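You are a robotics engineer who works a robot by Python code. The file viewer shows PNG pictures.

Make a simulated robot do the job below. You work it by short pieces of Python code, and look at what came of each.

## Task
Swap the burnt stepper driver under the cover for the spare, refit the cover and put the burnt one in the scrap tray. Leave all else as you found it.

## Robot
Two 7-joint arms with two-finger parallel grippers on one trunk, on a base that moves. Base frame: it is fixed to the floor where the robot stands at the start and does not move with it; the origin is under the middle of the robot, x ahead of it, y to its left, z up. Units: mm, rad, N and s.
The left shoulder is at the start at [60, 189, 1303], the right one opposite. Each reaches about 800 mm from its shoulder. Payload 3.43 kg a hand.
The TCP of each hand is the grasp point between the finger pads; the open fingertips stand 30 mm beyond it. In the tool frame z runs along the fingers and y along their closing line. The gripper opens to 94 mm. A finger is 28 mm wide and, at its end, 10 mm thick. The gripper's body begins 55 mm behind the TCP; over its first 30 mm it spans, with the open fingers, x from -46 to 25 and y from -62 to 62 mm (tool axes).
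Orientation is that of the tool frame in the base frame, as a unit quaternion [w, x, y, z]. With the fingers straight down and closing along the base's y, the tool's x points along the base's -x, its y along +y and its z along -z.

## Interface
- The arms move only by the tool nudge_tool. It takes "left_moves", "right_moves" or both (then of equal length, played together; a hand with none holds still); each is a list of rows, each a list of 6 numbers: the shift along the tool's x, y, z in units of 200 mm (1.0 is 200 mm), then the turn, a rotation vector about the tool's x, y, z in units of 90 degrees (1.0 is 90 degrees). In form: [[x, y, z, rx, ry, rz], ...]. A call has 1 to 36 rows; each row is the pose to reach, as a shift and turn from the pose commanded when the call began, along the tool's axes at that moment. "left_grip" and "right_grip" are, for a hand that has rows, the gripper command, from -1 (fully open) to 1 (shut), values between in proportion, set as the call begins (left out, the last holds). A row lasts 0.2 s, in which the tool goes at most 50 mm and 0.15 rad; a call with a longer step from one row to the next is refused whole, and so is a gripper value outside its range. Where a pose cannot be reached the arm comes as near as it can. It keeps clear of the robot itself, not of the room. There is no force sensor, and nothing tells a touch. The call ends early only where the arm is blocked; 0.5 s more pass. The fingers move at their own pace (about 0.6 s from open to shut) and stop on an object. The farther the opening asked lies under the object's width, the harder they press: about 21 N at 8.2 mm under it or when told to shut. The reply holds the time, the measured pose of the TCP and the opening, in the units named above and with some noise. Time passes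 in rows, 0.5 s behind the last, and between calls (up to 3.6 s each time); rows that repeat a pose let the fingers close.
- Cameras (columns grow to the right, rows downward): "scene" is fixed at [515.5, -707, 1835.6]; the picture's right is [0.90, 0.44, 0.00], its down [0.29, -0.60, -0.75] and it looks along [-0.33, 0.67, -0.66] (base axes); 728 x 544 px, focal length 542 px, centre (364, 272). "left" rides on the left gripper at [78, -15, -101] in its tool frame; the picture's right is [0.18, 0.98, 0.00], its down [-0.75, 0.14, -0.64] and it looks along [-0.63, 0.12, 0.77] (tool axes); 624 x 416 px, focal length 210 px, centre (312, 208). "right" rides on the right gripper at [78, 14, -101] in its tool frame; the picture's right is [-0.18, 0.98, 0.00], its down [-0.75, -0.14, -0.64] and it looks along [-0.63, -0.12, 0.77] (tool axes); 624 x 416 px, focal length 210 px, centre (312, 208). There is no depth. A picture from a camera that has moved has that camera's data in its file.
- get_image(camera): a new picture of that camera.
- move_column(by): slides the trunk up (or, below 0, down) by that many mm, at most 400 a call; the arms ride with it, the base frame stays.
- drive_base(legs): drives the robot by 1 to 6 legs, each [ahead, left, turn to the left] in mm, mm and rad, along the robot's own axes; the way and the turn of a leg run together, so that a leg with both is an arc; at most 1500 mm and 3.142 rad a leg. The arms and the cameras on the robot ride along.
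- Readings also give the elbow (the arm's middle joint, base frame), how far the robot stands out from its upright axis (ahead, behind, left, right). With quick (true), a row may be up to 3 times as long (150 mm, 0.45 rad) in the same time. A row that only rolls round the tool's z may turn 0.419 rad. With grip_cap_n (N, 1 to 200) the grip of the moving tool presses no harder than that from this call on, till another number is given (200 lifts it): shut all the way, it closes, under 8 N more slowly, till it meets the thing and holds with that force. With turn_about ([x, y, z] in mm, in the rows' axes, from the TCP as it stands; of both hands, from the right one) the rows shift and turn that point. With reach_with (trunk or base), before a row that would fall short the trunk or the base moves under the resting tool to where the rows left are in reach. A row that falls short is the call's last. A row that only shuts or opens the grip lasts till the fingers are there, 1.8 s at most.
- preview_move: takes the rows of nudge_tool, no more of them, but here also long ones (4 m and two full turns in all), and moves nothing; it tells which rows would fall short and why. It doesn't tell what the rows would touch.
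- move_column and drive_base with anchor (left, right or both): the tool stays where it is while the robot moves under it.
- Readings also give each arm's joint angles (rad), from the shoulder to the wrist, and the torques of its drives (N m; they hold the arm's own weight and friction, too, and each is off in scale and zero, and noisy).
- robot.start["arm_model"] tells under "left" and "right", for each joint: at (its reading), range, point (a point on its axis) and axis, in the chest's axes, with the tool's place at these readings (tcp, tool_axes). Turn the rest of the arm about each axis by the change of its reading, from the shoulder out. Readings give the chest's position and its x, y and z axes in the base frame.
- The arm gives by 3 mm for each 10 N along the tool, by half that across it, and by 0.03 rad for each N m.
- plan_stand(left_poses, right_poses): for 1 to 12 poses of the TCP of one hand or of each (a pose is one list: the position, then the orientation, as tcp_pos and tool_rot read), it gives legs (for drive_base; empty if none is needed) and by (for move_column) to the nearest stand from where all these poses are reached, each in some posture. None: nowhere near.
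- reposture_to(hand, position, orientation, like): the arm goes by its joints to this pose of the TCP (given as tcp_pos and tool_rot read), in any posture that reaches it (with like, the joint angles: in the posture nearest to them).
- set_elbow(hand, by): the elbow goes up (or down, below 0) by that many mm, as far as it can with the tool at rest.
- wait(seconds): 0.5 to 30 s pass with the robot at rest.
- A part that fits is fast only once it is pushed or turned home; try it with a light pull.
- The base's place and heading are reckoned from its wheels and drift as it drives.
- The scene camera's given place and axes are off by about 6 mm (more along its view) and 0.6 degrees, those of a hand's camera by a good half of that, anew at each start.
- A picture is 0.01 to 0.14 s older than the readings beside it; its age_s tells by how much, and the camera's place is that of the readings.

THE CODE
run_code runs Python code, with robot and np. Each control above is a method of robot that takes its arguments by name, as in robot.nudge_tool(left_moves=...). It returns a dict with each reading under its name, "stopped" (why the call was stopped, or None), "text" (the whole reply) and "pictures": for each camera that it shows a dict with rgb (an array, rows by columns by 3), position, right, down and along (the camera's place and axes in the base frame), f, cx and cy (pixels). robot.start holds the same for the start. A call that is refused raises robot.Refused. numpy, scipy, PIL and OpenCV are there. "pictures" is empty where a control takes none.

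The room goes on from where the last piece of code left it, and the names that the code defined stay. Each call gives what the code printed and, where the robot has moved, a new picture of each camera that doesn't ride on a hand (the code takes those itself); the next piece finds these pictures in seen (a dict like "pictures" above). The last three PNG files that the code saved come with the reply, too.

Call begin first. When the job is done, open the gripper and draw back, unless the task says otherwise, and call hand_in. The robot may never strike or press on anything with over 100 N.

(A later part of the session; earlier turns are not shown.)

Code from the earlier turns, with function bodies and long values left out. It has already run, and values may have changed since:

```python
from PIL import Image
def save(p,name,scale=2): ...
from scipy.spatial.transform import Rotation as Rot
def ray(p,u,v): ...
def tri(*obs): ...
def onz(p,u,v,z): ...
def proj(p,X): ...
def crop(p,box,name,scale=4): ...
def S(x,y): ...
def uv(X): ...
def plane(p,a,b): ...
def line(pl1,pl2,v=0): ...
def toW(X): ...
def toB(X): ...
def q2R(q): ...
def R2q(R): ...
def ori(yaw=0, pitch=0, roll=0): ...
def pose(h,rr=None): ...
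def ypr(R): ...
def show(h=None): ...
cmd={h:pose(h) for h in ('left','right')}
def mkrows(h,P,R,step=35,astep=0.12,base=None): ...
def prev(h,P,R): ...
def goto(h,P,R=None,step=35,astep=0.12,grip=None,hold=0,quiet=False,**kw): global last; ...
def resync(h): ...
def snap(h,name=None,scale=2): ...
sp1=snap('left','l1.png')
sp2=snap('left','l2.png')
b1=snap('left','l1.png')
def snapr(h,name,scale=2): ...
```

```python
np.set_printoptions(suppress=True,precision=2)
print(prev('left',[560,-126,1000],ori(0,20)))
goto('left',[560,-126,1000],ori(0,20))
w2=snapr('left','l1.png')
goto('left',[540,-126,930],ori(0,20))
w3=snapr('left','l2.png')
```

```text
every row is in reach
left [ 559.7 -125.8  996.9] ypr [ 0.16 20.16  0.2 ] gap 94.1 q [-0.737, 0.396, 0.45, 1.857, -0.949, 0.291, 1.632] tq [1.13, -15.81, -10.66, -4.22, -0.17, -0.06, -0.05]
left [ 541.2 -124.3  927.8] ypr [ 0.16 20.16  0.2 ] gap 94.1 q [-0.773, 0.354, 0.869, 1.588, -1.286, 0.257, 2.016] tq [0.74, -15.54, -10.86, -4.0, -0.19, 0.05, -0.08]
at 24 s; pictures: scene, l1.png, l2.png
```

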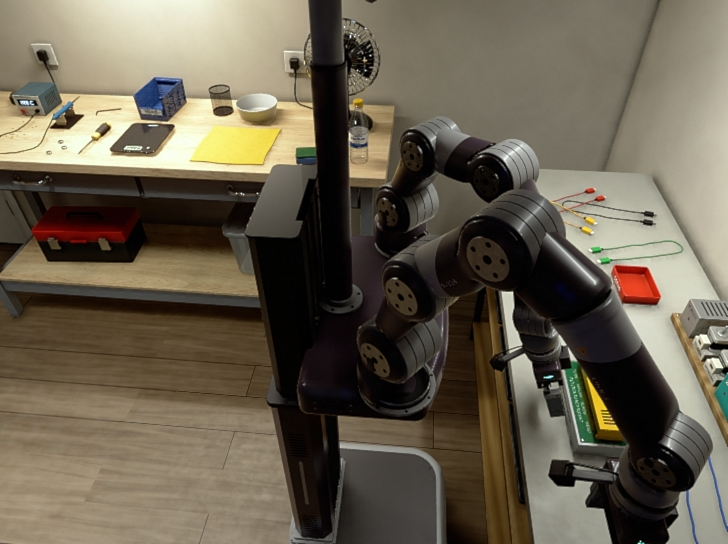

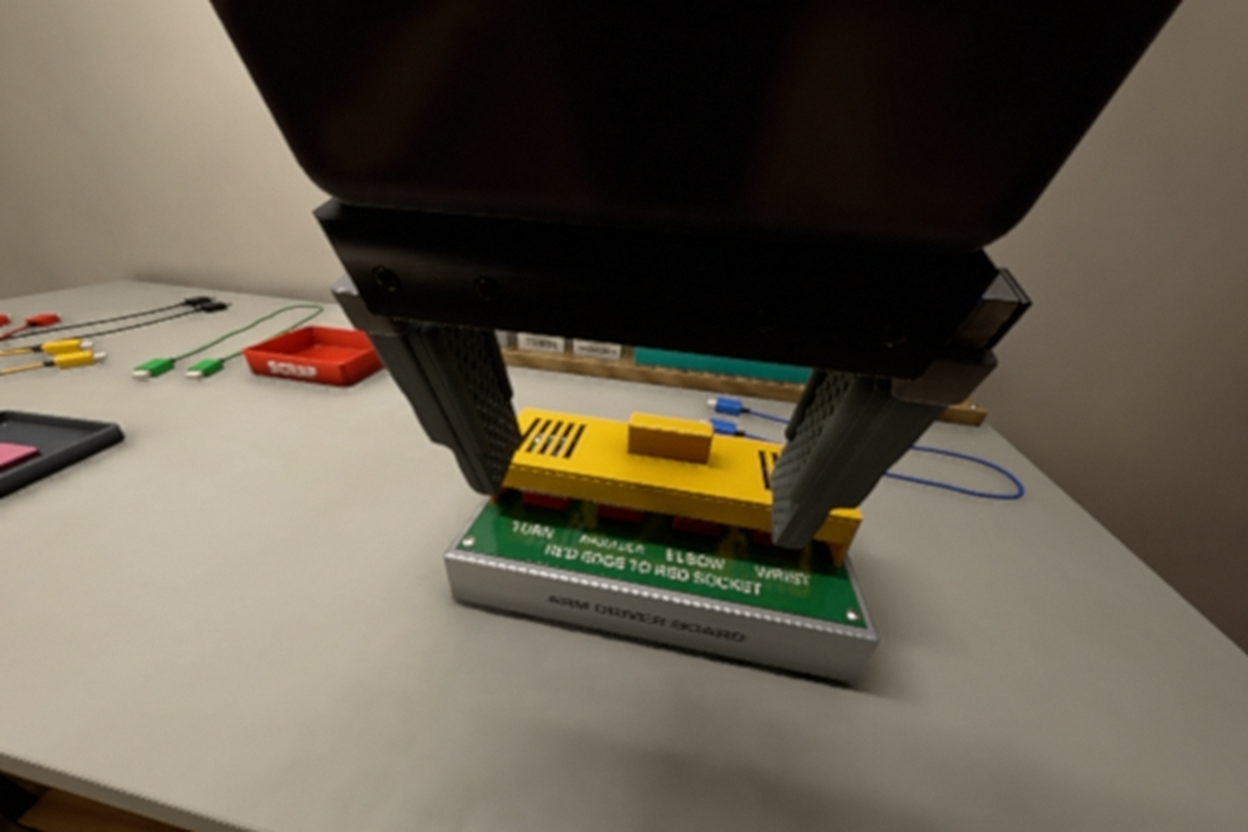

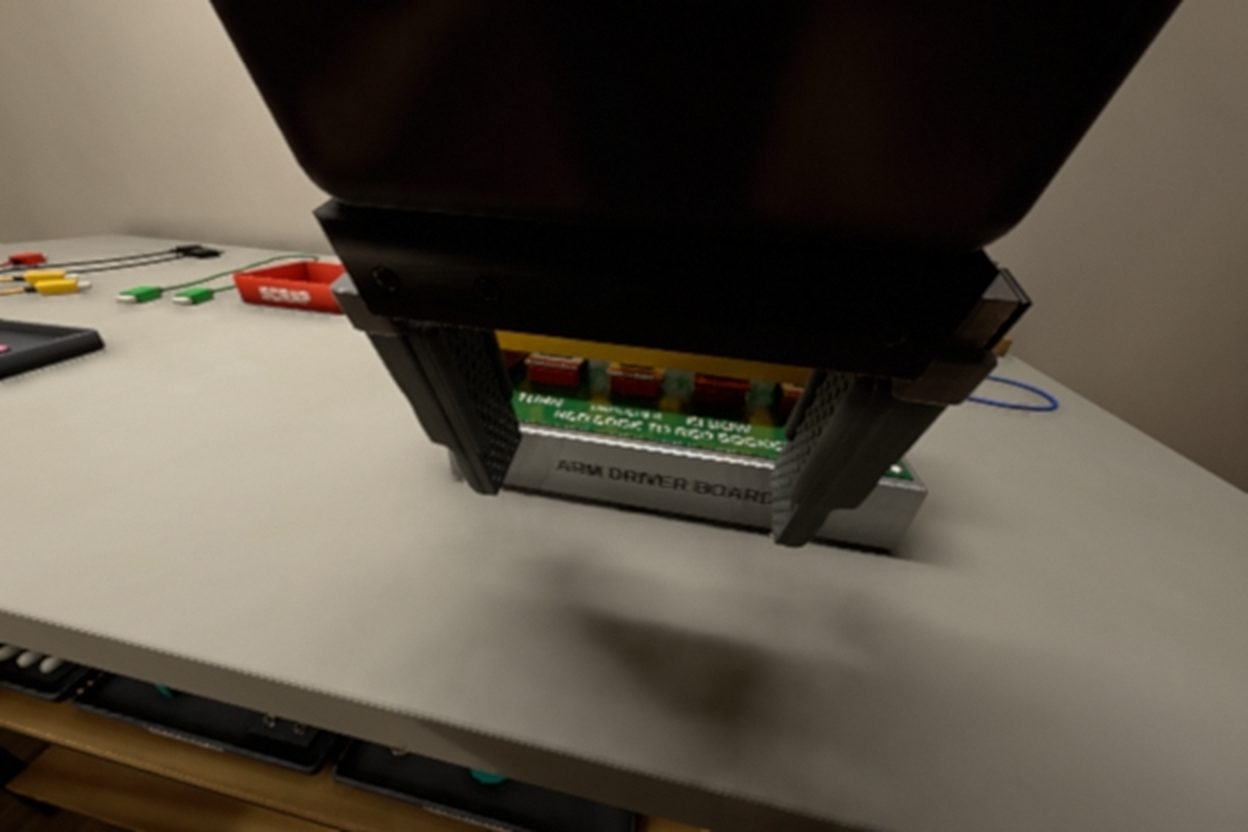

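```python
goto('left',[560,-126,1030],ori(0,10),quiet=True)
goto('left',[650,-126,1010],ori(0,0),hold=2)
v1=snap('left')
print(prev('left',[665,-200,1000],ori(90)))
goto('left',[665,-200,1000],ori(90),hold=2)
v2=snapr('left','l1.png')
print(prev('left',[665,-60,1000],ori(-90)))
goto('left',[665,-130,1010],ori(0),quiet=True)
goto('left',[665,-50,1000],ori(-90),hold=2)
v3=snapr('left','l2.png')
```

```text
left [ 650.  -124.8 1006.9] ypr [ 0.1 -0.   0. ] gap 94.1 q [-0.51, 0.883, -0.059, 1.52, 0.0, 0.794, 0.504] tq [0.91, -20.18, -11.88, -6.34, -0.05, 0.04, -0.05]
left hand would fall short: row 11 (row 11: joint 6 at its end (1 is at the shoulder); short by 3.0 mm and 0.052 rad; the last pose is in reach with the trunk moved by 50.0 mm; with reach_with the robot looks for a place from which the rows are in reach)
left [ 664.4 -197.8  997.6] ypr [87.9  -0.02 -0.16] gap 94.1 q [-0.616, 1.066, -0.093, 1.213, -0.002, 0.949, 2.147] tq [0.26, -22.06, -13.23, -6.91, -0.08, -0.02, -0.08]
every row is in reach
!! time: 36.0
left_tcp_pos: [646.5, 183.8, 997.8]
left_tool_rot: [-0.001, 0.59, 0.807, 0.001]
left_finger_gap: 94.1
left_joint angles: [-0.346, 0.806, 0.072, 1.517, -0.002, 0.744, -1.267]
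left_joint torques: [0.69, -20.72, -11.54, -5.47, -0.01, -0.09, -0.11]
left_elbow: [434.6, 182.0, 1381.2]
right_tcp_pos: [658.5, -296.7, 1109.1]
right_tool_rot: [-0.001, -0.172, 0.985, -0.001]
right_finger_gap: 94.2
right_joint angles: [0.684, 0.25, 0.255, 1.805, -0.002, 0.834, -0.675]
right_joint torques: [-0.13, -10.63, -8.46, -4.87, -0.05, 0.07, 0.07]
right_elbow: [443.5, -224.3, 1471.3]
left joints allow a turn about the tool's z of: [1.745, -4.189]
trunk travel left (down, up): [-765.0, 225.0]
robot x, y, heading: [184.0, -19.1, 0.352]
stands out: [566.0, 251.0, 271.0, 486.0]
chest position: [187.7, -18.5, 1194.7]
chest axes: [[0.9387, 0.3446, -0.0018], [-0.3446, 0.9387, 0.0012], [0.0021, -0.0005, 1.0]]
left [670.5 -46.3 997.8] ypr [-92.17  -0.16   0.02] gap 94.1 q [-0.346, 0.806, 0.072, 1.517, -0.002, 0.744, -1.267] tq [0.69, -20.72, -11.54, -5.47, -0.01, -0.09, -0.11]
at 36 s; pictures: scene, l1.png, l2.png
```

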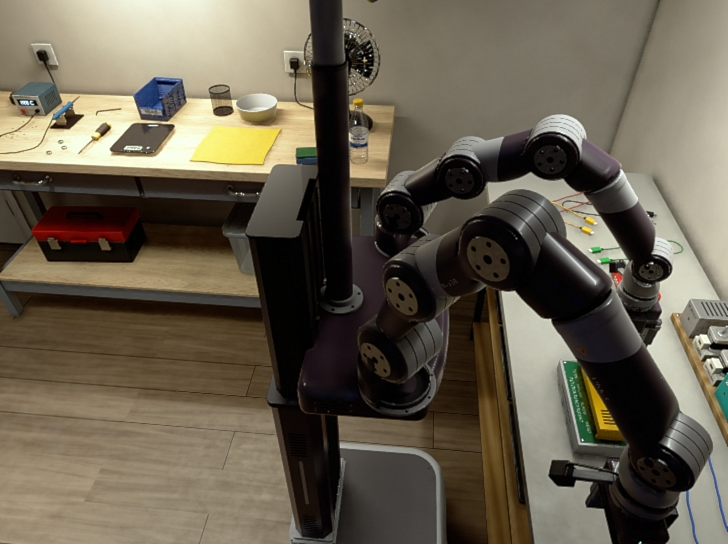

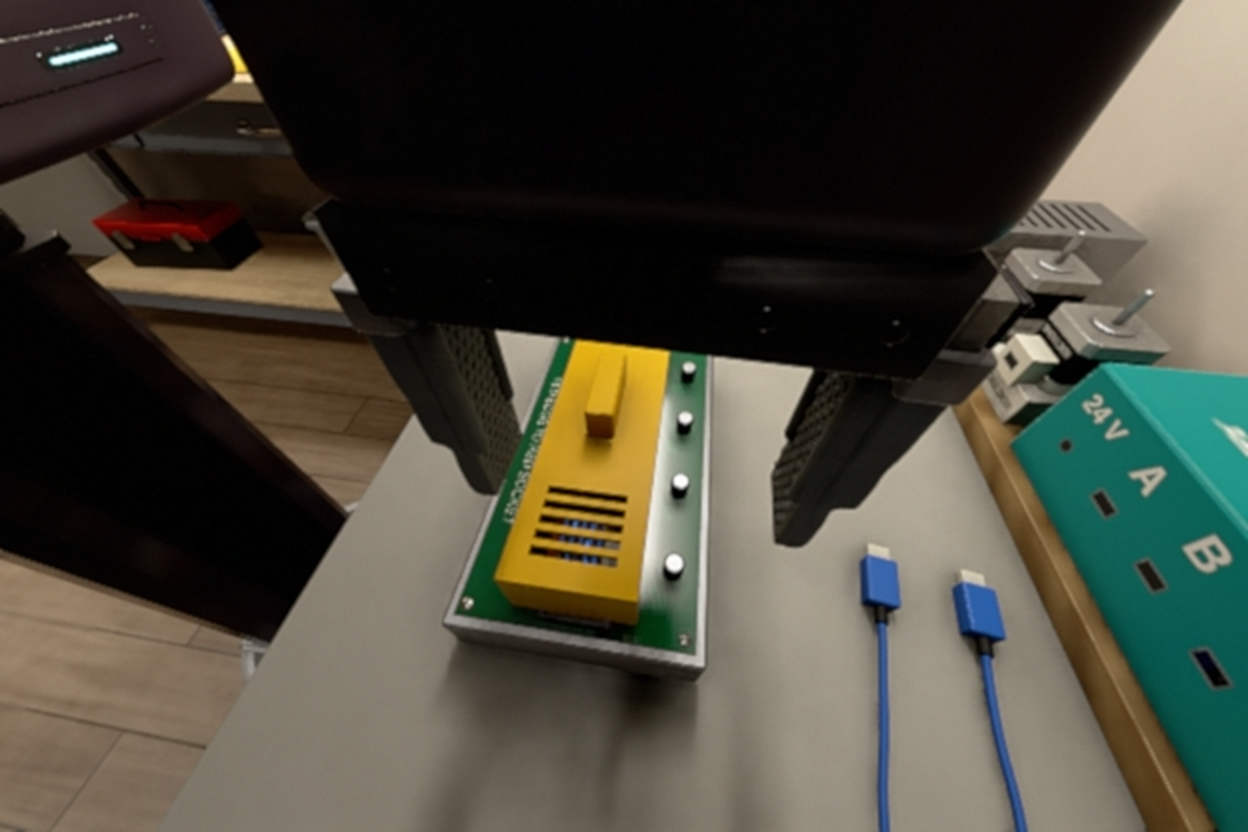

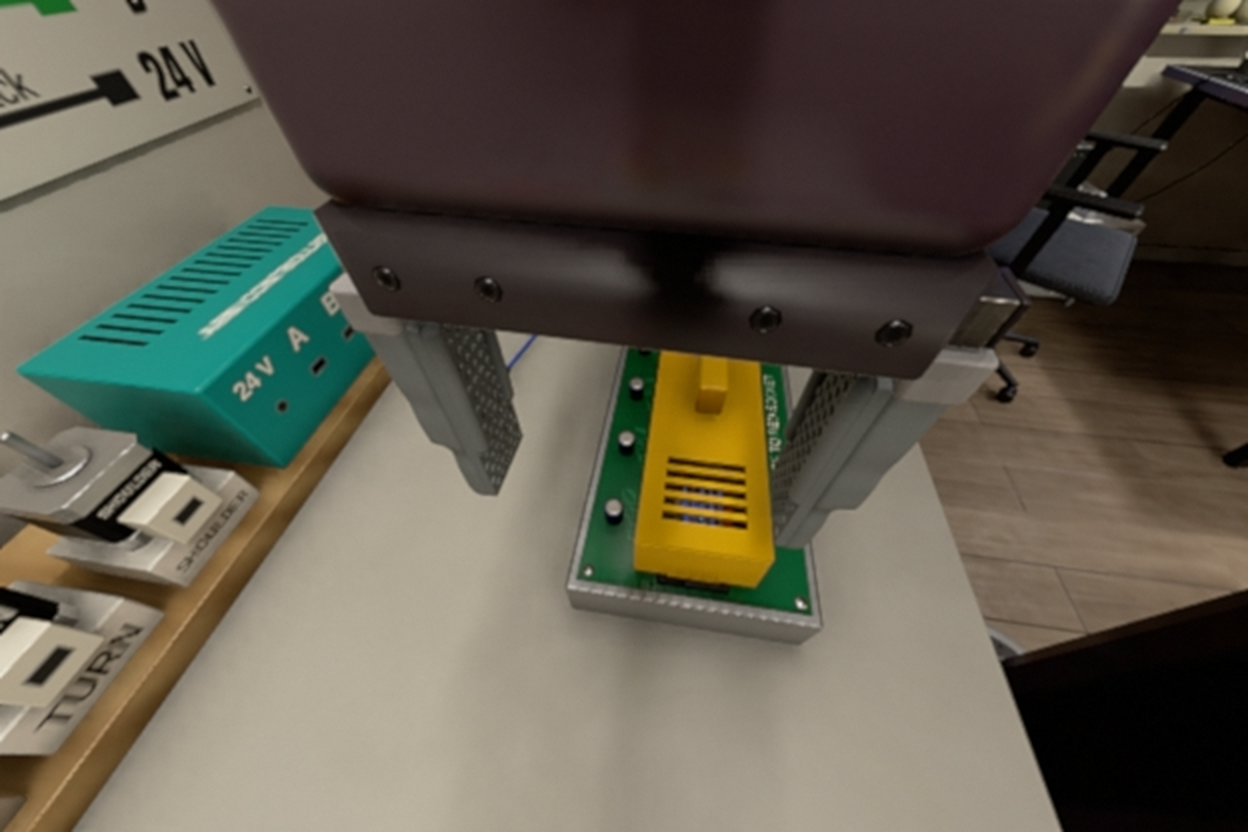

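```python
last=robot.move_column(by=50); resync('left'); resync('right'); show()
def meas(h,n=3):
    global last
    ps_=[];Rs=[]
    for i in range(n):
        last=robot.wait(seconds=0.5); p,R=pose(h); ps_.append(p); Rs.append(R)
    return np.mean(ps_,0),Rot.from_matrix(Rs).mean().as_matrix(),np.std(ps_,0)
print(meas('left',6))
p,R,_=meas('left'); cmd['left']=(p,R)
def shot(h,name=None,n=3,rot=True):
    p,R,_=meas(h,n); s=snap(h); s['tcp1']=s['tcp']; s['tcp']=(p,R)
    if name:
        im=Image.fromarray(s['rgb']); 
        if rot: im=im.rotate(180)
        im.resize((im.width*2,im.height*2),Image.LANCZOS).save(name)
    return s
views=[]
goto('left',[665,-120,1010],ori(-90)); views.append(shot('left','l1.png'))
goto('left',[690,-126,1010],ori(0)); views.append(shot('left','l2.png'))
goto('left',[665,-130,1010],ori(90)); views.append(shot('left','l3.png'))
for s in views+[v1,v2,v3,b1,sp1,sp2]:
    p,R=s.get('tcp1',s['tcp']); print((R.T@(s['position']-p)).round(2), R.T@s['right'],R.T@s['down'],R.T@s['along'])
```

```text
left [ 670.2  -46.4 1048.5] ypr [-92.01  -0.16   0.03] gap 94.1 q [-0.344, 0.826, 0.024, 1.546, -0.002, 0.742, -1.267] tq [0.64, -20.58, -12.01, -5.55, -0.05, 0.04, -0.1]
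right [ 518.4 -502.4 1158. ] ypr [-0.01 -0.13 -0.09] gap 94.2 q [0.684, 0.267, 0.213, 1.826, -0.002, 0.836, -0.675] tq [0.1, -11.01, -8.62, -4.6, -0.04, 0.07, 0.0]
(array([ 669.97,  -46.36, 1048.98]), array([[ 0.03,  1.  ,  0.  ],
       [ 1.  , -0.03,  0.  ],
       [ 0.  ,  0.  , -1.  ]]), array([0.04, 0.01, 0.04]))
left [ 666.8 -119.3 1008.9] ypr [-90.61  -0.03  -0.16] gap 94.1 q [-0.487, 0.974, 0.021, 1.393, 0.002, 0.754, -1.1] tq [1.41, -22.07, -12.04, -5.57, 0.0, -0.06, -0.1]
left [ 689.8 -126.  1008.9] ypr [-0.24 -0.04 -0.23] gap 94.1 q [-0.475, 1.045, 0.01, 1.25, 0.007, 0.834, 0.461] tq [0.64, -22.17, -12.86, -6.6, -0.02, -0.01, -0.14]
left [ 666.1 -130.1 1009.6] ypr [89.81  0.01 -0.41] gap 94.1 q [-0.508, 0.956, 0.075, 1.342, -0.003, 0.761, 2.073] tq [0.41, -22.35, -12.48, -5.77, -0.03, 0.0, -0.16]
[ 77.62 -13.84 -99.97] [ 0.18  0.98 -0.  ] [-0.75  0.14 -0.64] [-0.63  0.12  0.77]
[  76.77  -15.06 -101.83] [0.18 0.98 0.  ] [-0.75  0.14 -0.64] [-0.63  0.12  0.77]
[  78.    -15.2  -100.25] [ 0.18  0.98 -0.  ] [-0.75  0.14 -0.64] [-0.63  0.12  0.77]
[  76.78  -13.76 -101.4 ] [ 0.18  0.98 -0.  ] [-0.75  0.14 -0.64] [-0.63  0.12  0.77]
[  76.45  -15.65 -100.72] [0.18 0.98 0.  ] [-0.75  0.14 -0.64] [-0.63  0.12  0.77]
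[  77.23  -14.19 -101.09] [ 0.18  0.98 -0.  ] [-0.75  0.14 -0.64] [-0.63  0.12  0.77]
[  77.78  -14.93 -101.3 ] [0.18 0.98 0.  ] [-0.75  0.14 -0.64] [-0.63  0.12  0.77]
[  78.3   -13.5  -100.95] [ 0.18  0.98 -0.  ] [-0.75  0.14 -0.64] [-0.63  0.12  0.77]
[  78.02  -14.62 -100.69] [0.18 0.98 0.  ] [-0.75  0.14 -0.64] [-0.63  0.12  0.77]
at 54 s; pictures: scene, l1.png, l2.png, l3.png
```

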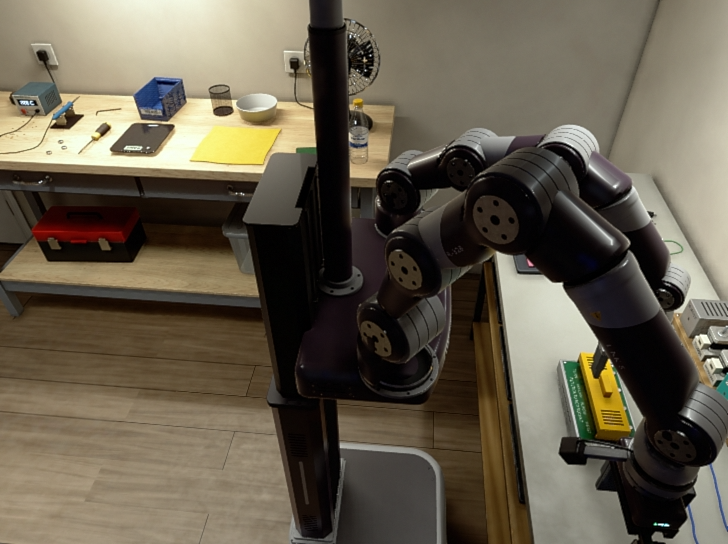

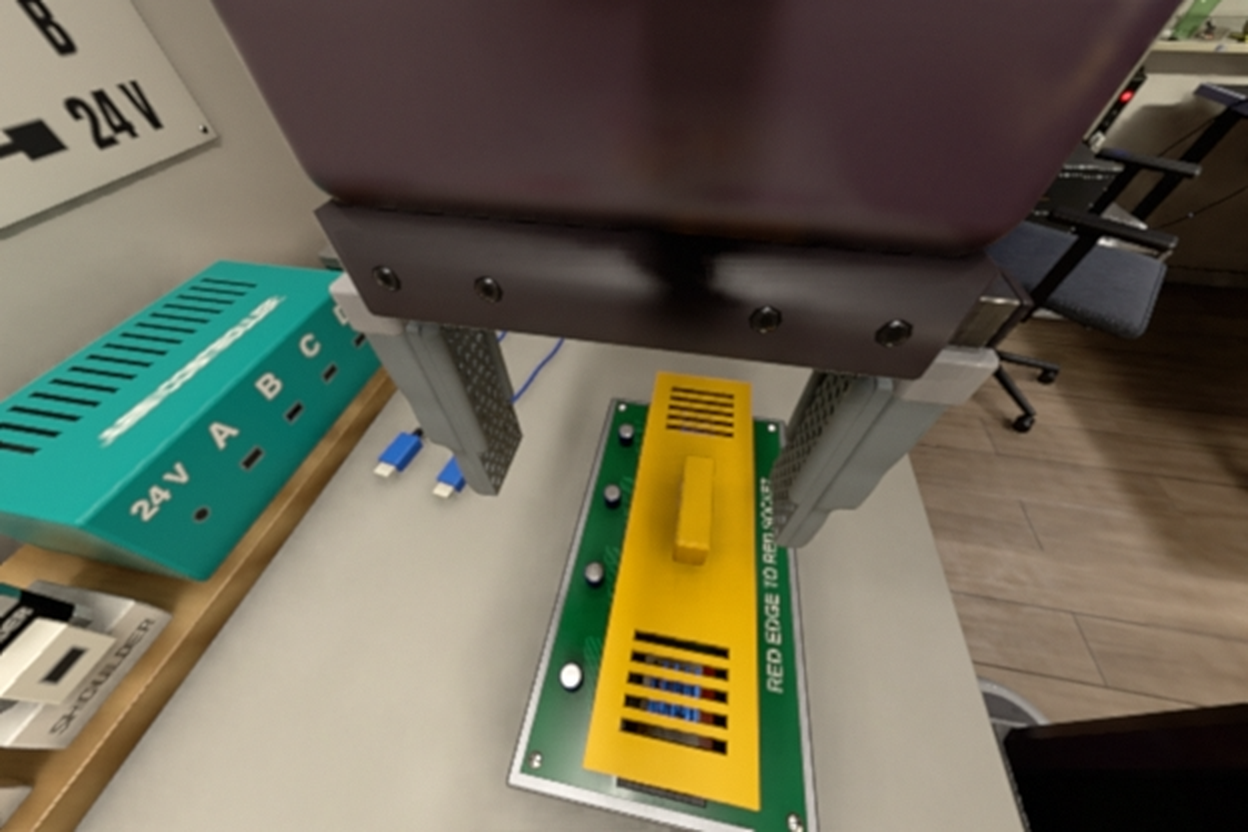

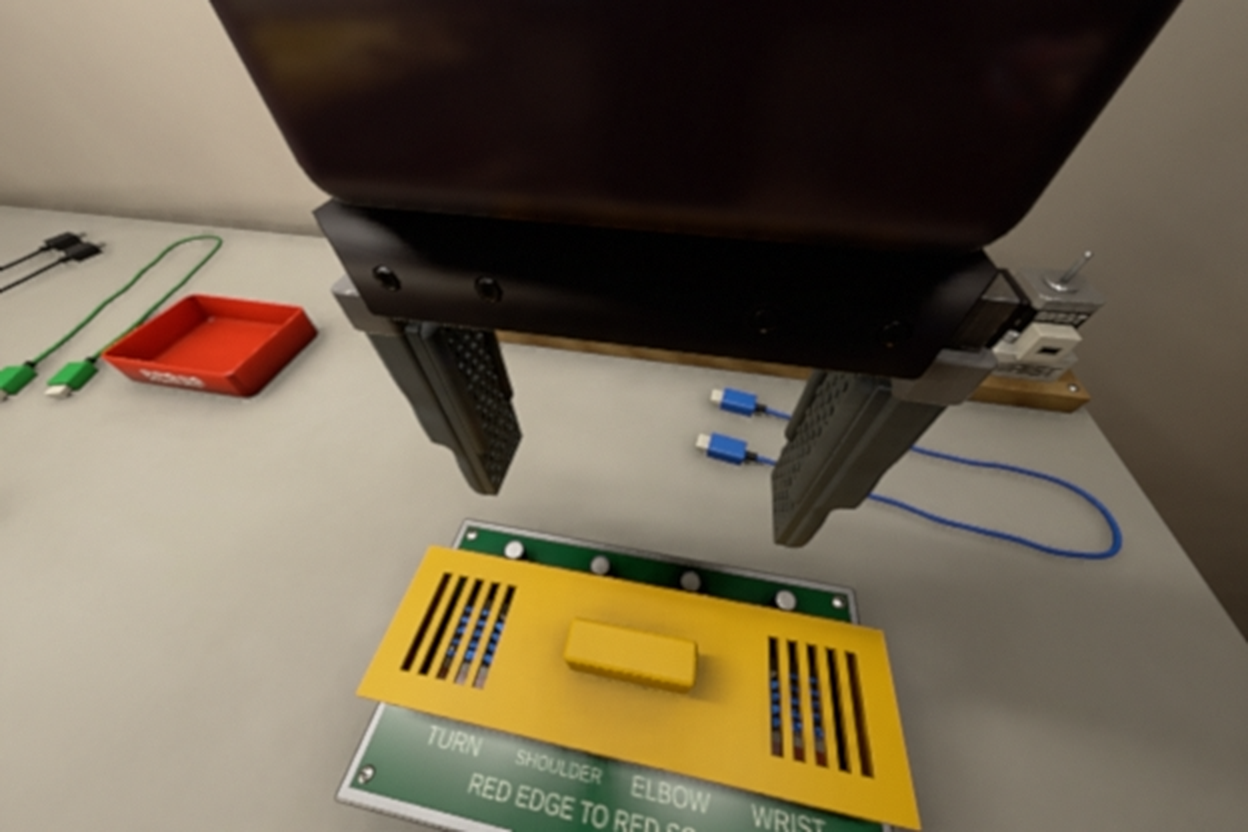

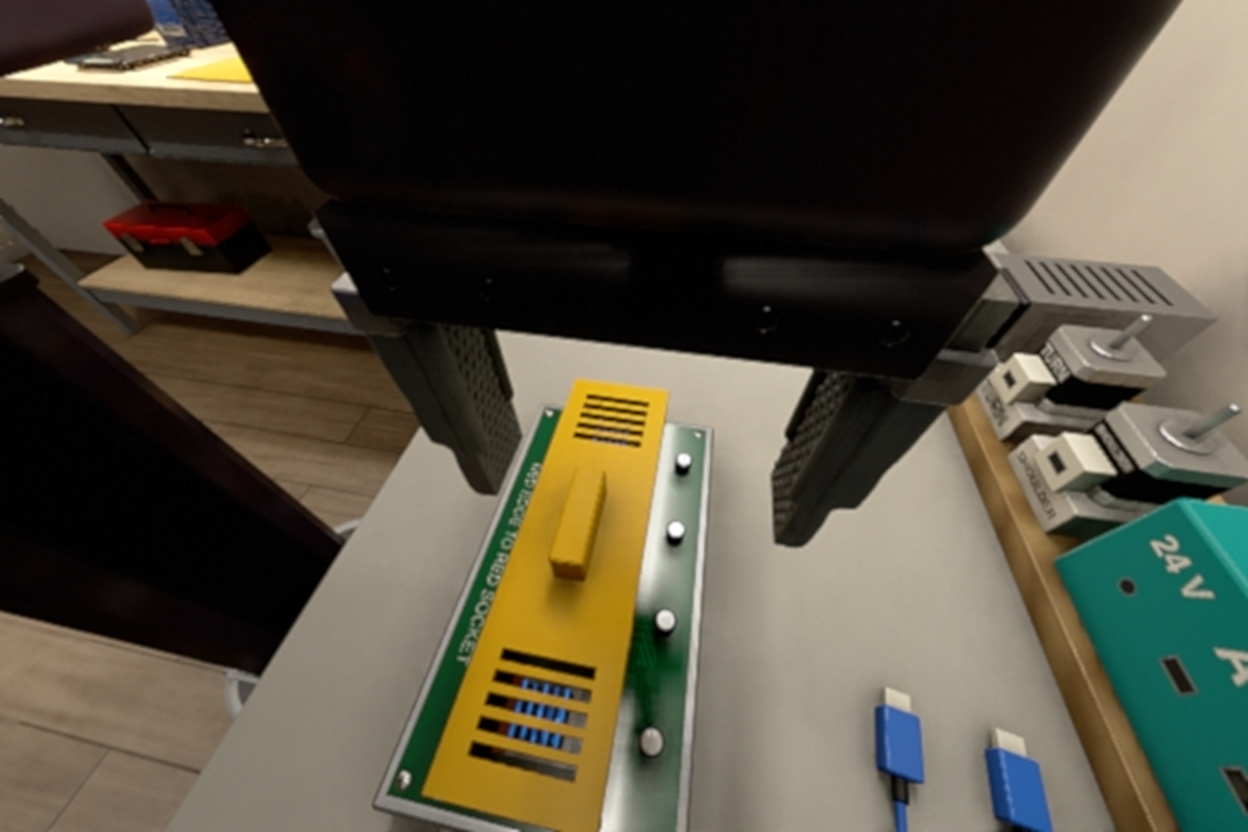

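```python
from scipy.optimize import least_squares
def un(d): return {k:(x/2,y/2) for k,(x,y) in d.items()}
def ro(d): return {k:(624-x/2,416-y/2) for k,(x,y) in d.items()}
OBS=[(b1,un(dict(C4=(480,266),C3=(560,280),C2=(635,294),C1=(707,307),Sfr=(413,35),Sfl=(820,131),Sbr=(436,262),Sbl=(745,317),Kfr=(386,104),Kfl=(823,198),Kbr=(406,246),Kbl=(773,312)))),
(v2,ro(dict(C4=(673,565),C3=(680,484),C2=(685,420),C1=(689,370),Sfr=(467,603),Sbr=(684,639),Kfr=(494,579),Kbr=(638,601)))),
(v3,ro(dict(C1=(613,508),C2=(626,438),C3=(637,384),Sbl=(588,571),Sfl=(801,603),Kbl=(635,540),Kfl=(774,560)))),
(views[0],ro(dict(C1=(570,676),C2=(594,573),C3=(612,493),C4=(626,431),Sbl=(536,761),Sbr=(622,408),Sfr=(772,428),Sfl=(795,823),Kbl=(584,768),Kfl=(759,808),Kbr=(657,372),Kfr=(750,383)))),
(views[1],ro(dict(C1=(514,549),C2=(600,565),C3=(690,581),C4=(786,600),Sbl=(471,536),Sbr=(838,603),Sfl=(366,773),Kbl=(430,546),Kbr=(882,630),Kfl=(357,693),Kfr=(921,829)))),
(views[2],ro(dict(C1=(683,461),C2=(676,530),C3=(665,621),C4=(652,742),Sfl=(549,413),Sbl=(697,435),Sfr=(404,779),Kfl=(576,380),Kbl=(668,391),Kfr=(421,794)))),
(w2,ro(dict(Sfl=(468,541),Sfr=(852,615),Kfr=(862,511),Kbl=(520,408))))]
def camR(s): 
    M=np.c_[s['right'],s['down'],s['along']]; u_,_,vt=np.linalg.svd(M); return u_@vt
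allv=[o[0] for o in OBS]+[sp1,sp2,v1]
MNT={'left':(np.mean([s['tcp'][1].T@(s['position']-s['tcp'][0]) for s in allv],0),Rot.from_matrix([s['tcp'][1].T@camR(s) for s in allv]).mean().as_matrix())}
print(MNT)
def campose(s,src,c):
    mp,mR=MNT[s['hand']]
    if src=='cam': Rc=camR(s); pc=s['position']; Rt=Rc@mR.T
    else: pt,Rt=s['tcp']; Rc=Rt@mR; pc=pt+Rt@mp
    return pc+Rt@c[:3], Rc@Rot.from_rotvec(c[3:6]).as_matrix()
def pj(pc,Rc,c,X):
    d=(np.atleast_2d(X)-pc)@Rc; xy=d[:,:2]/d[:,2:]; r2=(xy**2).sum(1,keepdims=True)
    return np.array([312,208])+(209.5+c[6])*xy*(1+c[7]*r2)
def BA(OBS,src,free=False):
    names=sorted({k for s,o in OBS for k in o})
    X0=np.array([tri(*[(s,*o[k]) for s,o in OBS if k in o])[0] for k in names])
    def res(x):
        c=x[:8]; X=x[8:8+3*len(names)].reshape(-1,3); out=[c[:3]/3*.3,c[3:6]/.006*.3,[c[6]/3*.3,c[7]/.05*.3]]
        E=x[8+3*len(names):].reshape(-1,6)
        for i,(s,o) in enumerate(OBS):
            pc,Rc=campose(s,src,c)
            if free: pc=pc+E[i,:3]; Rc=Rc@Rot.from_rotvec(E[i,3:]).as_matrix(); out+=[E[i,:3]/.7*.3,E[i,3:]/.002*.3]
            out.append((pj(pc,Rc,c,X[[names.index(k) for k in o]])-np.array(list(o.values()))).ravel())
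        return np.concatenate(out)
    f=least_squares(res,np.r_[np.zeros(8),X0.ravel(),np.zeros(6*len(OBS) if free else 0)],x_scale='jac')
    print(src,'rms',np.sqrt((f.fun**2).mean()).round(3),'c',f.x[:3],np.degrees(f.x[3:6]),f.x[6].round(2),f.x[7].round(4))
    if free: print(f.x[8+3*len(names):].reshape(-1,6)*[1,1,1,57.3,57.3,57.3])
    return f.x[:8],dict(zip(names,f.x[8:8+3*len(names)].reshape(-1,3)))
for src in ('cam','tcp'):
    c,PT=BA(OBS,src)
    c,PT=BA(OBS,src,True)
    for k in PT: print(k,PT[k])
```

```text
{'left': (array([  77.37,  -14.34, -101.06]), array([[ 0.18, -0.75, -0.63],
       [ 0.98,  0.14,  0.12],
       [-0.  , -0.64,  0.77]]))}
cam rms 0.602 c [ 1.4   4.05 -5.21] [-0.43  0.14  0.45] -0.58 -0.0021
cam rms 0.28 c [ 0.57  5.01 -0.84] [-0.13 -0.1   0.48] -0.56 -0.0
[[ 0.73  0.55 -0.01  0.13 -0.01  0.02]
 [-0.63  0.49  1.11 -0.1  -0.01 -0.01]
 [ 0.47  0.45 -0.61  0.02  0.1  -0.08]
 [-0.14  0.09  0.51 -0.09 -0.01 -0.02]
 [-0.27 -0.39 -0.26 -0.02  0.06 -0.06]
 [-0.27 -0.07  0.51  0.01  0.01 -0.03]
 [ 0.11 -1.12 -1.25  0.04 -0.15  0.24]]
C1 [685.87 -66.92 906.57]
C2 [ 685.31 -111.14  906.97]
C3 [ 684.73 -155.58  906.9 ]
C4 [ 684.04 -199.88  907.59]
Kbl [671.17 -39.17 934.34]
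Kbr [ 669.33 -226.62  935.52]
Kfl [615.57 -38.99 934.1 ]
Kfr [ 613.74 -225.95  936.38]
Sbl [693.42 -37.59 895.35]
Sbr [ 691.09 -228.14  896.55]
Sfl [593.28 -36.77 896.05]
Sfr [ 590.87 -227.13  895.58]
tcp rms 0.632 c [-1.58  3.3  -3.16] [0.03 0.42 0.42] -3.37 -0.01
tcp rms 0.27 c [ 0.64  4.44 -1.38] [-0.12  0.02  0.38] -0.9 -0.0017
[[ 0.25  0.01  0.22  0.15 -0.08 -0.02]
 [ 0.01  0.92  0.82 -0.11 -0.08 -0.03]
 [ 0.44  0.36 -0.54  0.01  0.11 -0.09]
 [-0.08 -0.09 -0.04 -0.08  0.02 -0.05]
 [-0.02 -0.71  0.31 -0.06  0.01 -0.04]
 [-0.47 -0.6  -0.24  0.09  0.04  0.01]
 [-0.13  0.11 -0.52 -0.02 -0.01  0.27]]
C1 [685.25 -66.71 906.75]
C2 [ 684.79 -111.06  907.12]
C3 [ 684.33 -155.64  906.98]
C4 [ 683.77 -200.11  907.55]
Kbl [670.46 -38.94 934.53]
Kbr [ 669.07 -227.    935.57]
Kfl [614.67 -38.86 934.3 ]
Kfr [ 613.23 -226.49  936.42]
Sbl [692.78 -37.23 895.42]
Sbr [ 690.91 -228.49  896.39]
Sfl [592.23 -36.61 896.02]
Sfr [ 590.24 -227.79  895.47]
at 54 s; pictures: none, as the robot has not moved
```

```python
CAL={'left':c.copy()}
def cray(s,u,v,src='tcp'):
    c=CAL[s['hand']]; pc,Rc=campose(s,src,c); xy=(np.array([u,v])-[312,208])/(209.5+c[6]); xy=xy/(1+c[7]*(xy@xy))
    d=Rc@np.r_[xy,1]; return pc,d/np.linalg.norm(d)
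def R2(x,y): return 624-x/2,416-y/2
def U2(x,y): return x/2,y/2
def conz(s,uv_,z,ax=2):
    o,d=cray(s,*uv_); return o+d*(z-o[ax])/d[ax]
def ctri(*obs):
    A=np.zeros((3,3)); b=np.zeros(3); rs=[]
    for s,uv_ in obs:
        o,d=cray(s,*uv_); M=np.eye(3)-np.outer(d,d); A+=M; b+=M@o; rs.append((o,M))
    x=np.linalg.solve(A,b); return x,np.array([np.linalg.norm(M@(x-o)) for o,M in rs])
def cproj(s,X):
    c=CAL[s['hand']]; return pj(*campose(s,'tcp',c),c,X)
def tool(s): 
    t=dict(s); t['tcp']=(np.zeros(3),np.eye(3)); return t
T=tool(views[0])
for xy in [(497,493),(522,435),(776,543),(773,475)]: print(conz(T,R2(*xy),30))
print('handle', ctri((views[1],R2(565,653)),(views[0],R2(708,549)),(w2,R2(629,422))), ctri((views[1],R2(697,645)),(views[2],R2(583,565))),ctri((views[1],R2(694,680)),(views[2],R2(552,560)),(v2,R2(586,412))))
print('case bottom',ctri((w2,R2(856,686)),(v2,R2(460,640))), 'plug', ctri((views[1],R2(722,447)),(views[2],R2(901,738)),(v2,R2(881,577))))
import cv2
def ortho(s,z,u0,u1,v0,v1,ppm=5):
    # picture as seen from above, robot at the bottom: up=+u, left=+v
    vv,uu=np.meshgrid(np.arange(v1,v0,-1/ppm)-.5/ppm,np.arange(u1,u0,-1/ppm)-.5/ppm)
    P=cproj(s,np.c_[uu.ravel(),vv.ravel(),np.full(uu.size,z)])-.5
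    return cv2.remap(s['rgb'],P[:,0].reshape(uu.shape).astype('f4'),P[:,1].reshape(uu.shape).astype('f4'),cv2.INTER_CUBIC)
Image.fromarray(np.vstack([ortho(s,935,600,690,-240,-25) for s in views])).save('o.png')
```

```text
[12.01 49.14 30.  ]
[-14.69  49.04  30.  ]
[ 13.51 -48.54  30.  ]
[-13.16 -48.81  30.  ]
handle (array([ 636.67, -111.46,  954.76]), array([0.5 , 0.6 , 0.99])) (array([ 648.24, -153.38,  953.17]), array([1.32, 1.32])) (array([ 636.45, -153.6 ,  953.49]), array([0.41, 0.98, 1.1 ]))
case bottom (array([ 579.36, -238.56,  859.94]), array([0.06, 0.06])) plug (array([ 802.64, -174.9 ,  861.48]), array([0.77, 0.86, 0.31]))
at 54 s; pictures: o.png
```

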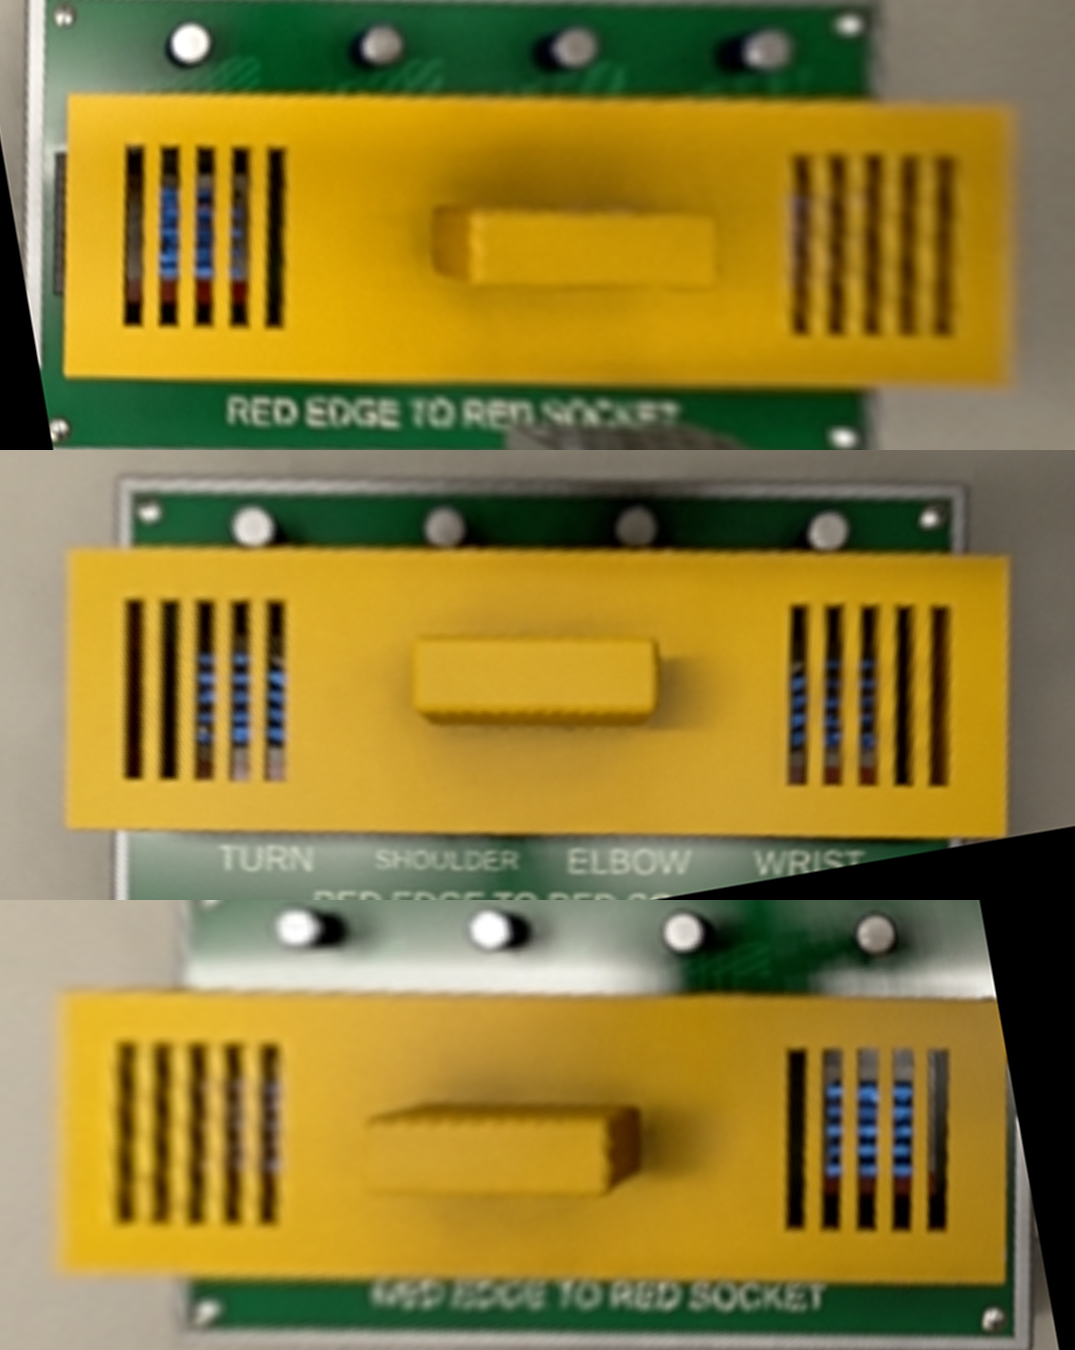

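```python
YB=-0.55
def G(gap): return float(np.clip(1-gap/47.05,-1,1))
def fix(h,P,R=None,tol=0.4,n=3,step=10):
    # go to P,R as measured, correcting the tracked command
    if R is None: R=cmd[h][1]
    goto(h,P,R,step=step,quiet=True,hold=1)
    for i in range(n):
        p,Rm,_=meas(h,1)
        e=np.linalg.norm(p-P); a=np.degrees(Rot.from_matrix(Rm.T@R).magnitude())
        if e<tol and a<0.2: break
        cmd[h]=(p,Rm); goto(h,P,R,step=step,quiet=True,hold=1)
    show(h)
goto('left',[641.8,-132.7,1000],ori(90+YB),grip=G(40),hold=2)
fix('left',[641.8,-132.7,990],ori(90+YB))
s=shot('left','l1.png',n=1)
```

```text
left [ 641.6 -133.4 1000.1] ypr [89.3  -0.28 -0.2 ] gap 40.3 q [-0.534, 0.904, 0.12, 1.435, 0.007, 0.675, 2.08] tq [0.42, -21.43, -11.86, -5.15, -0.03, -0.08, -0.05]
left [ 642.4 -132.3  989.7] ypr [89.71 -0.09 -0.07] gap 40.3 q [-0.531, 0.93, 0.126, 1.415, 0.005, 0.667, 2.087] tq [0.51, -21.28, -11.99, -5.3, -0.05, -0.05, -0.04]
at 59 s; pictures: scene, l1.png
```

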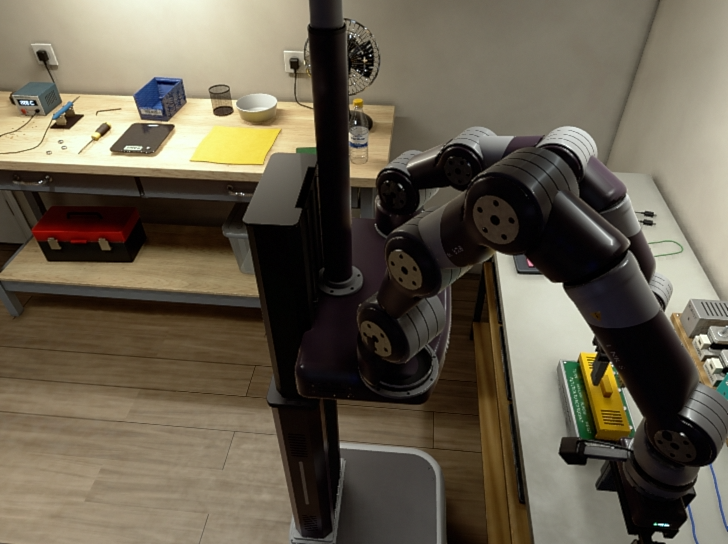

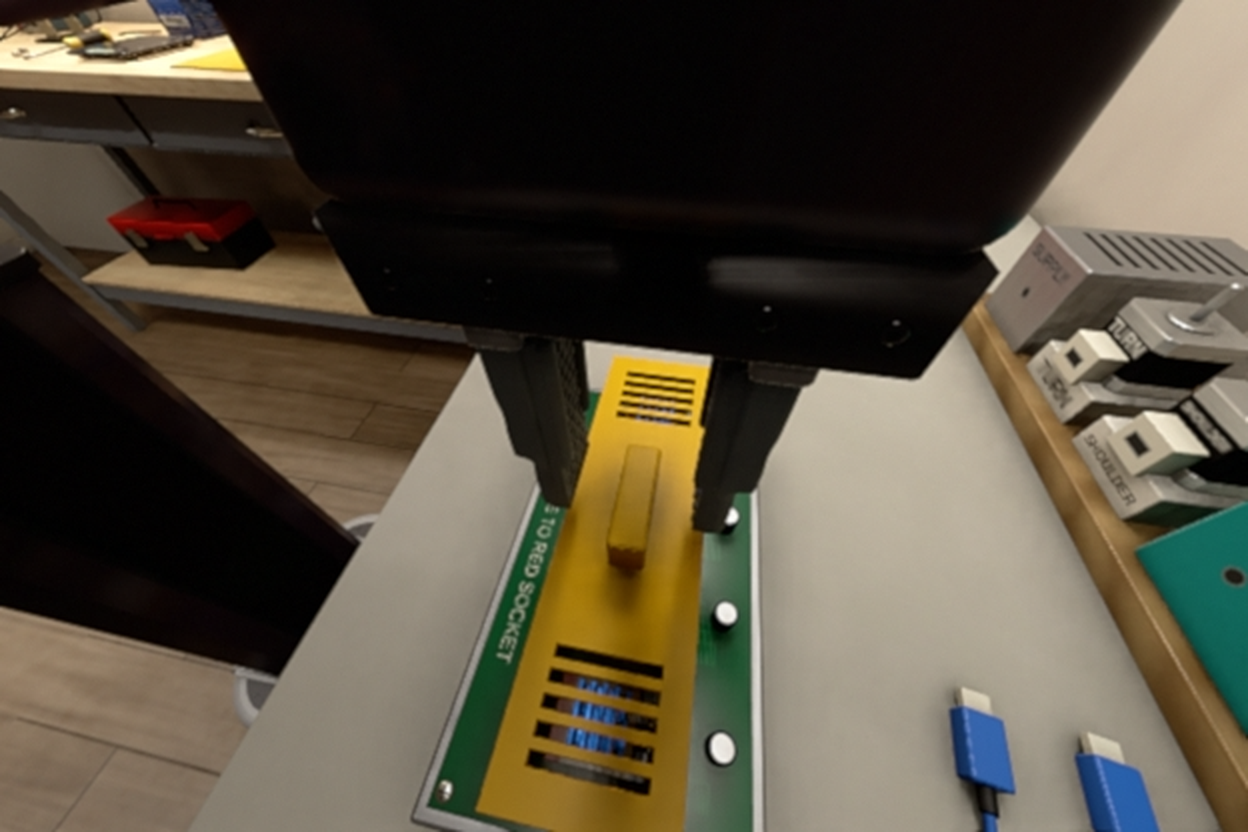

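```python
goto('left',[641.8,-132.7,967],step=6,hold=2)
cv_pre=shot('left','l1.png',n=1)
goto('left',cmd['left'][0],grip=1,hold=5)
cv_grip=shot('left','l2.png',n=1); COVER_CMD=cmd['left']; show('left')
for dz in (3,6,10):
    goto('left',COVER_CMD[0]+[0,0,dz],step=2,hold=1)
s=shot('left','l3.png',n=1)
```

```text
left [ 642.7 -131.   965.9] ypr [89.71 -0.09 -0.07] gap 40.3 q [-0.531, 0.981, 0.138, 1.386, 0.005, 0.634, 2.087] tq [0.5, -21.52, -11.79, -5.0, -0.06, -0.09, -0.09]
left [ 641.7 -133.6  966.6] ypr [89.71 -0.03 -0.16] gap 13.4 q [-0.532, 0.977, 0.14, 1.389, 0.002, 0.63, 2.093] tq [1.43, -21.84, -12.71, -6.49, -0.19, -0.41, -0.1]
left [ 641.7 -133.6  966.6] ypr [89.71 -0.03 -0.16] gap 13.4 q [-0.532, 0.977, 0.14, 1.389, 0.002, 0.63, 2.093] tq [1.58, -21.79, -12.86, -6.33, -0.2, -0.44, -0.07]
left [ 641.7 -133.6  966.6] ypr [89.71 -0.03 -0.16] gap 13.4 q [-0.532, 0.976, 0.141, 1.391, 0.002, 0.628, 2.093] tq [1.74, -24.13, -14.74, -8.02, -0.23, -0.31, -0.1]
left [ 644.3 -133.4  973. ] ypr [89.71 -0.12 -0.23] gap 13.4 q [-0.532, 0.967, 0.136, 1.391, 0.0, 0.642, 2.093] tq [0.5, -21.76, -11.78, -5.05, 0.07, -0.06, -0.22]
left [ 643.5 -132.3  975.8] ypr [89.71 -0.12 -0.23] gap 13.4 q [-0.531, 0.956, 0.136, 1.398, 0.0, 0.646, 2.093] tq [0.96, -21.37, -12.35, -5.34, -0.02, 0.01, -0.14]
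at 66 s; pictures: scene, l1.png, l2.png, l3.png
```

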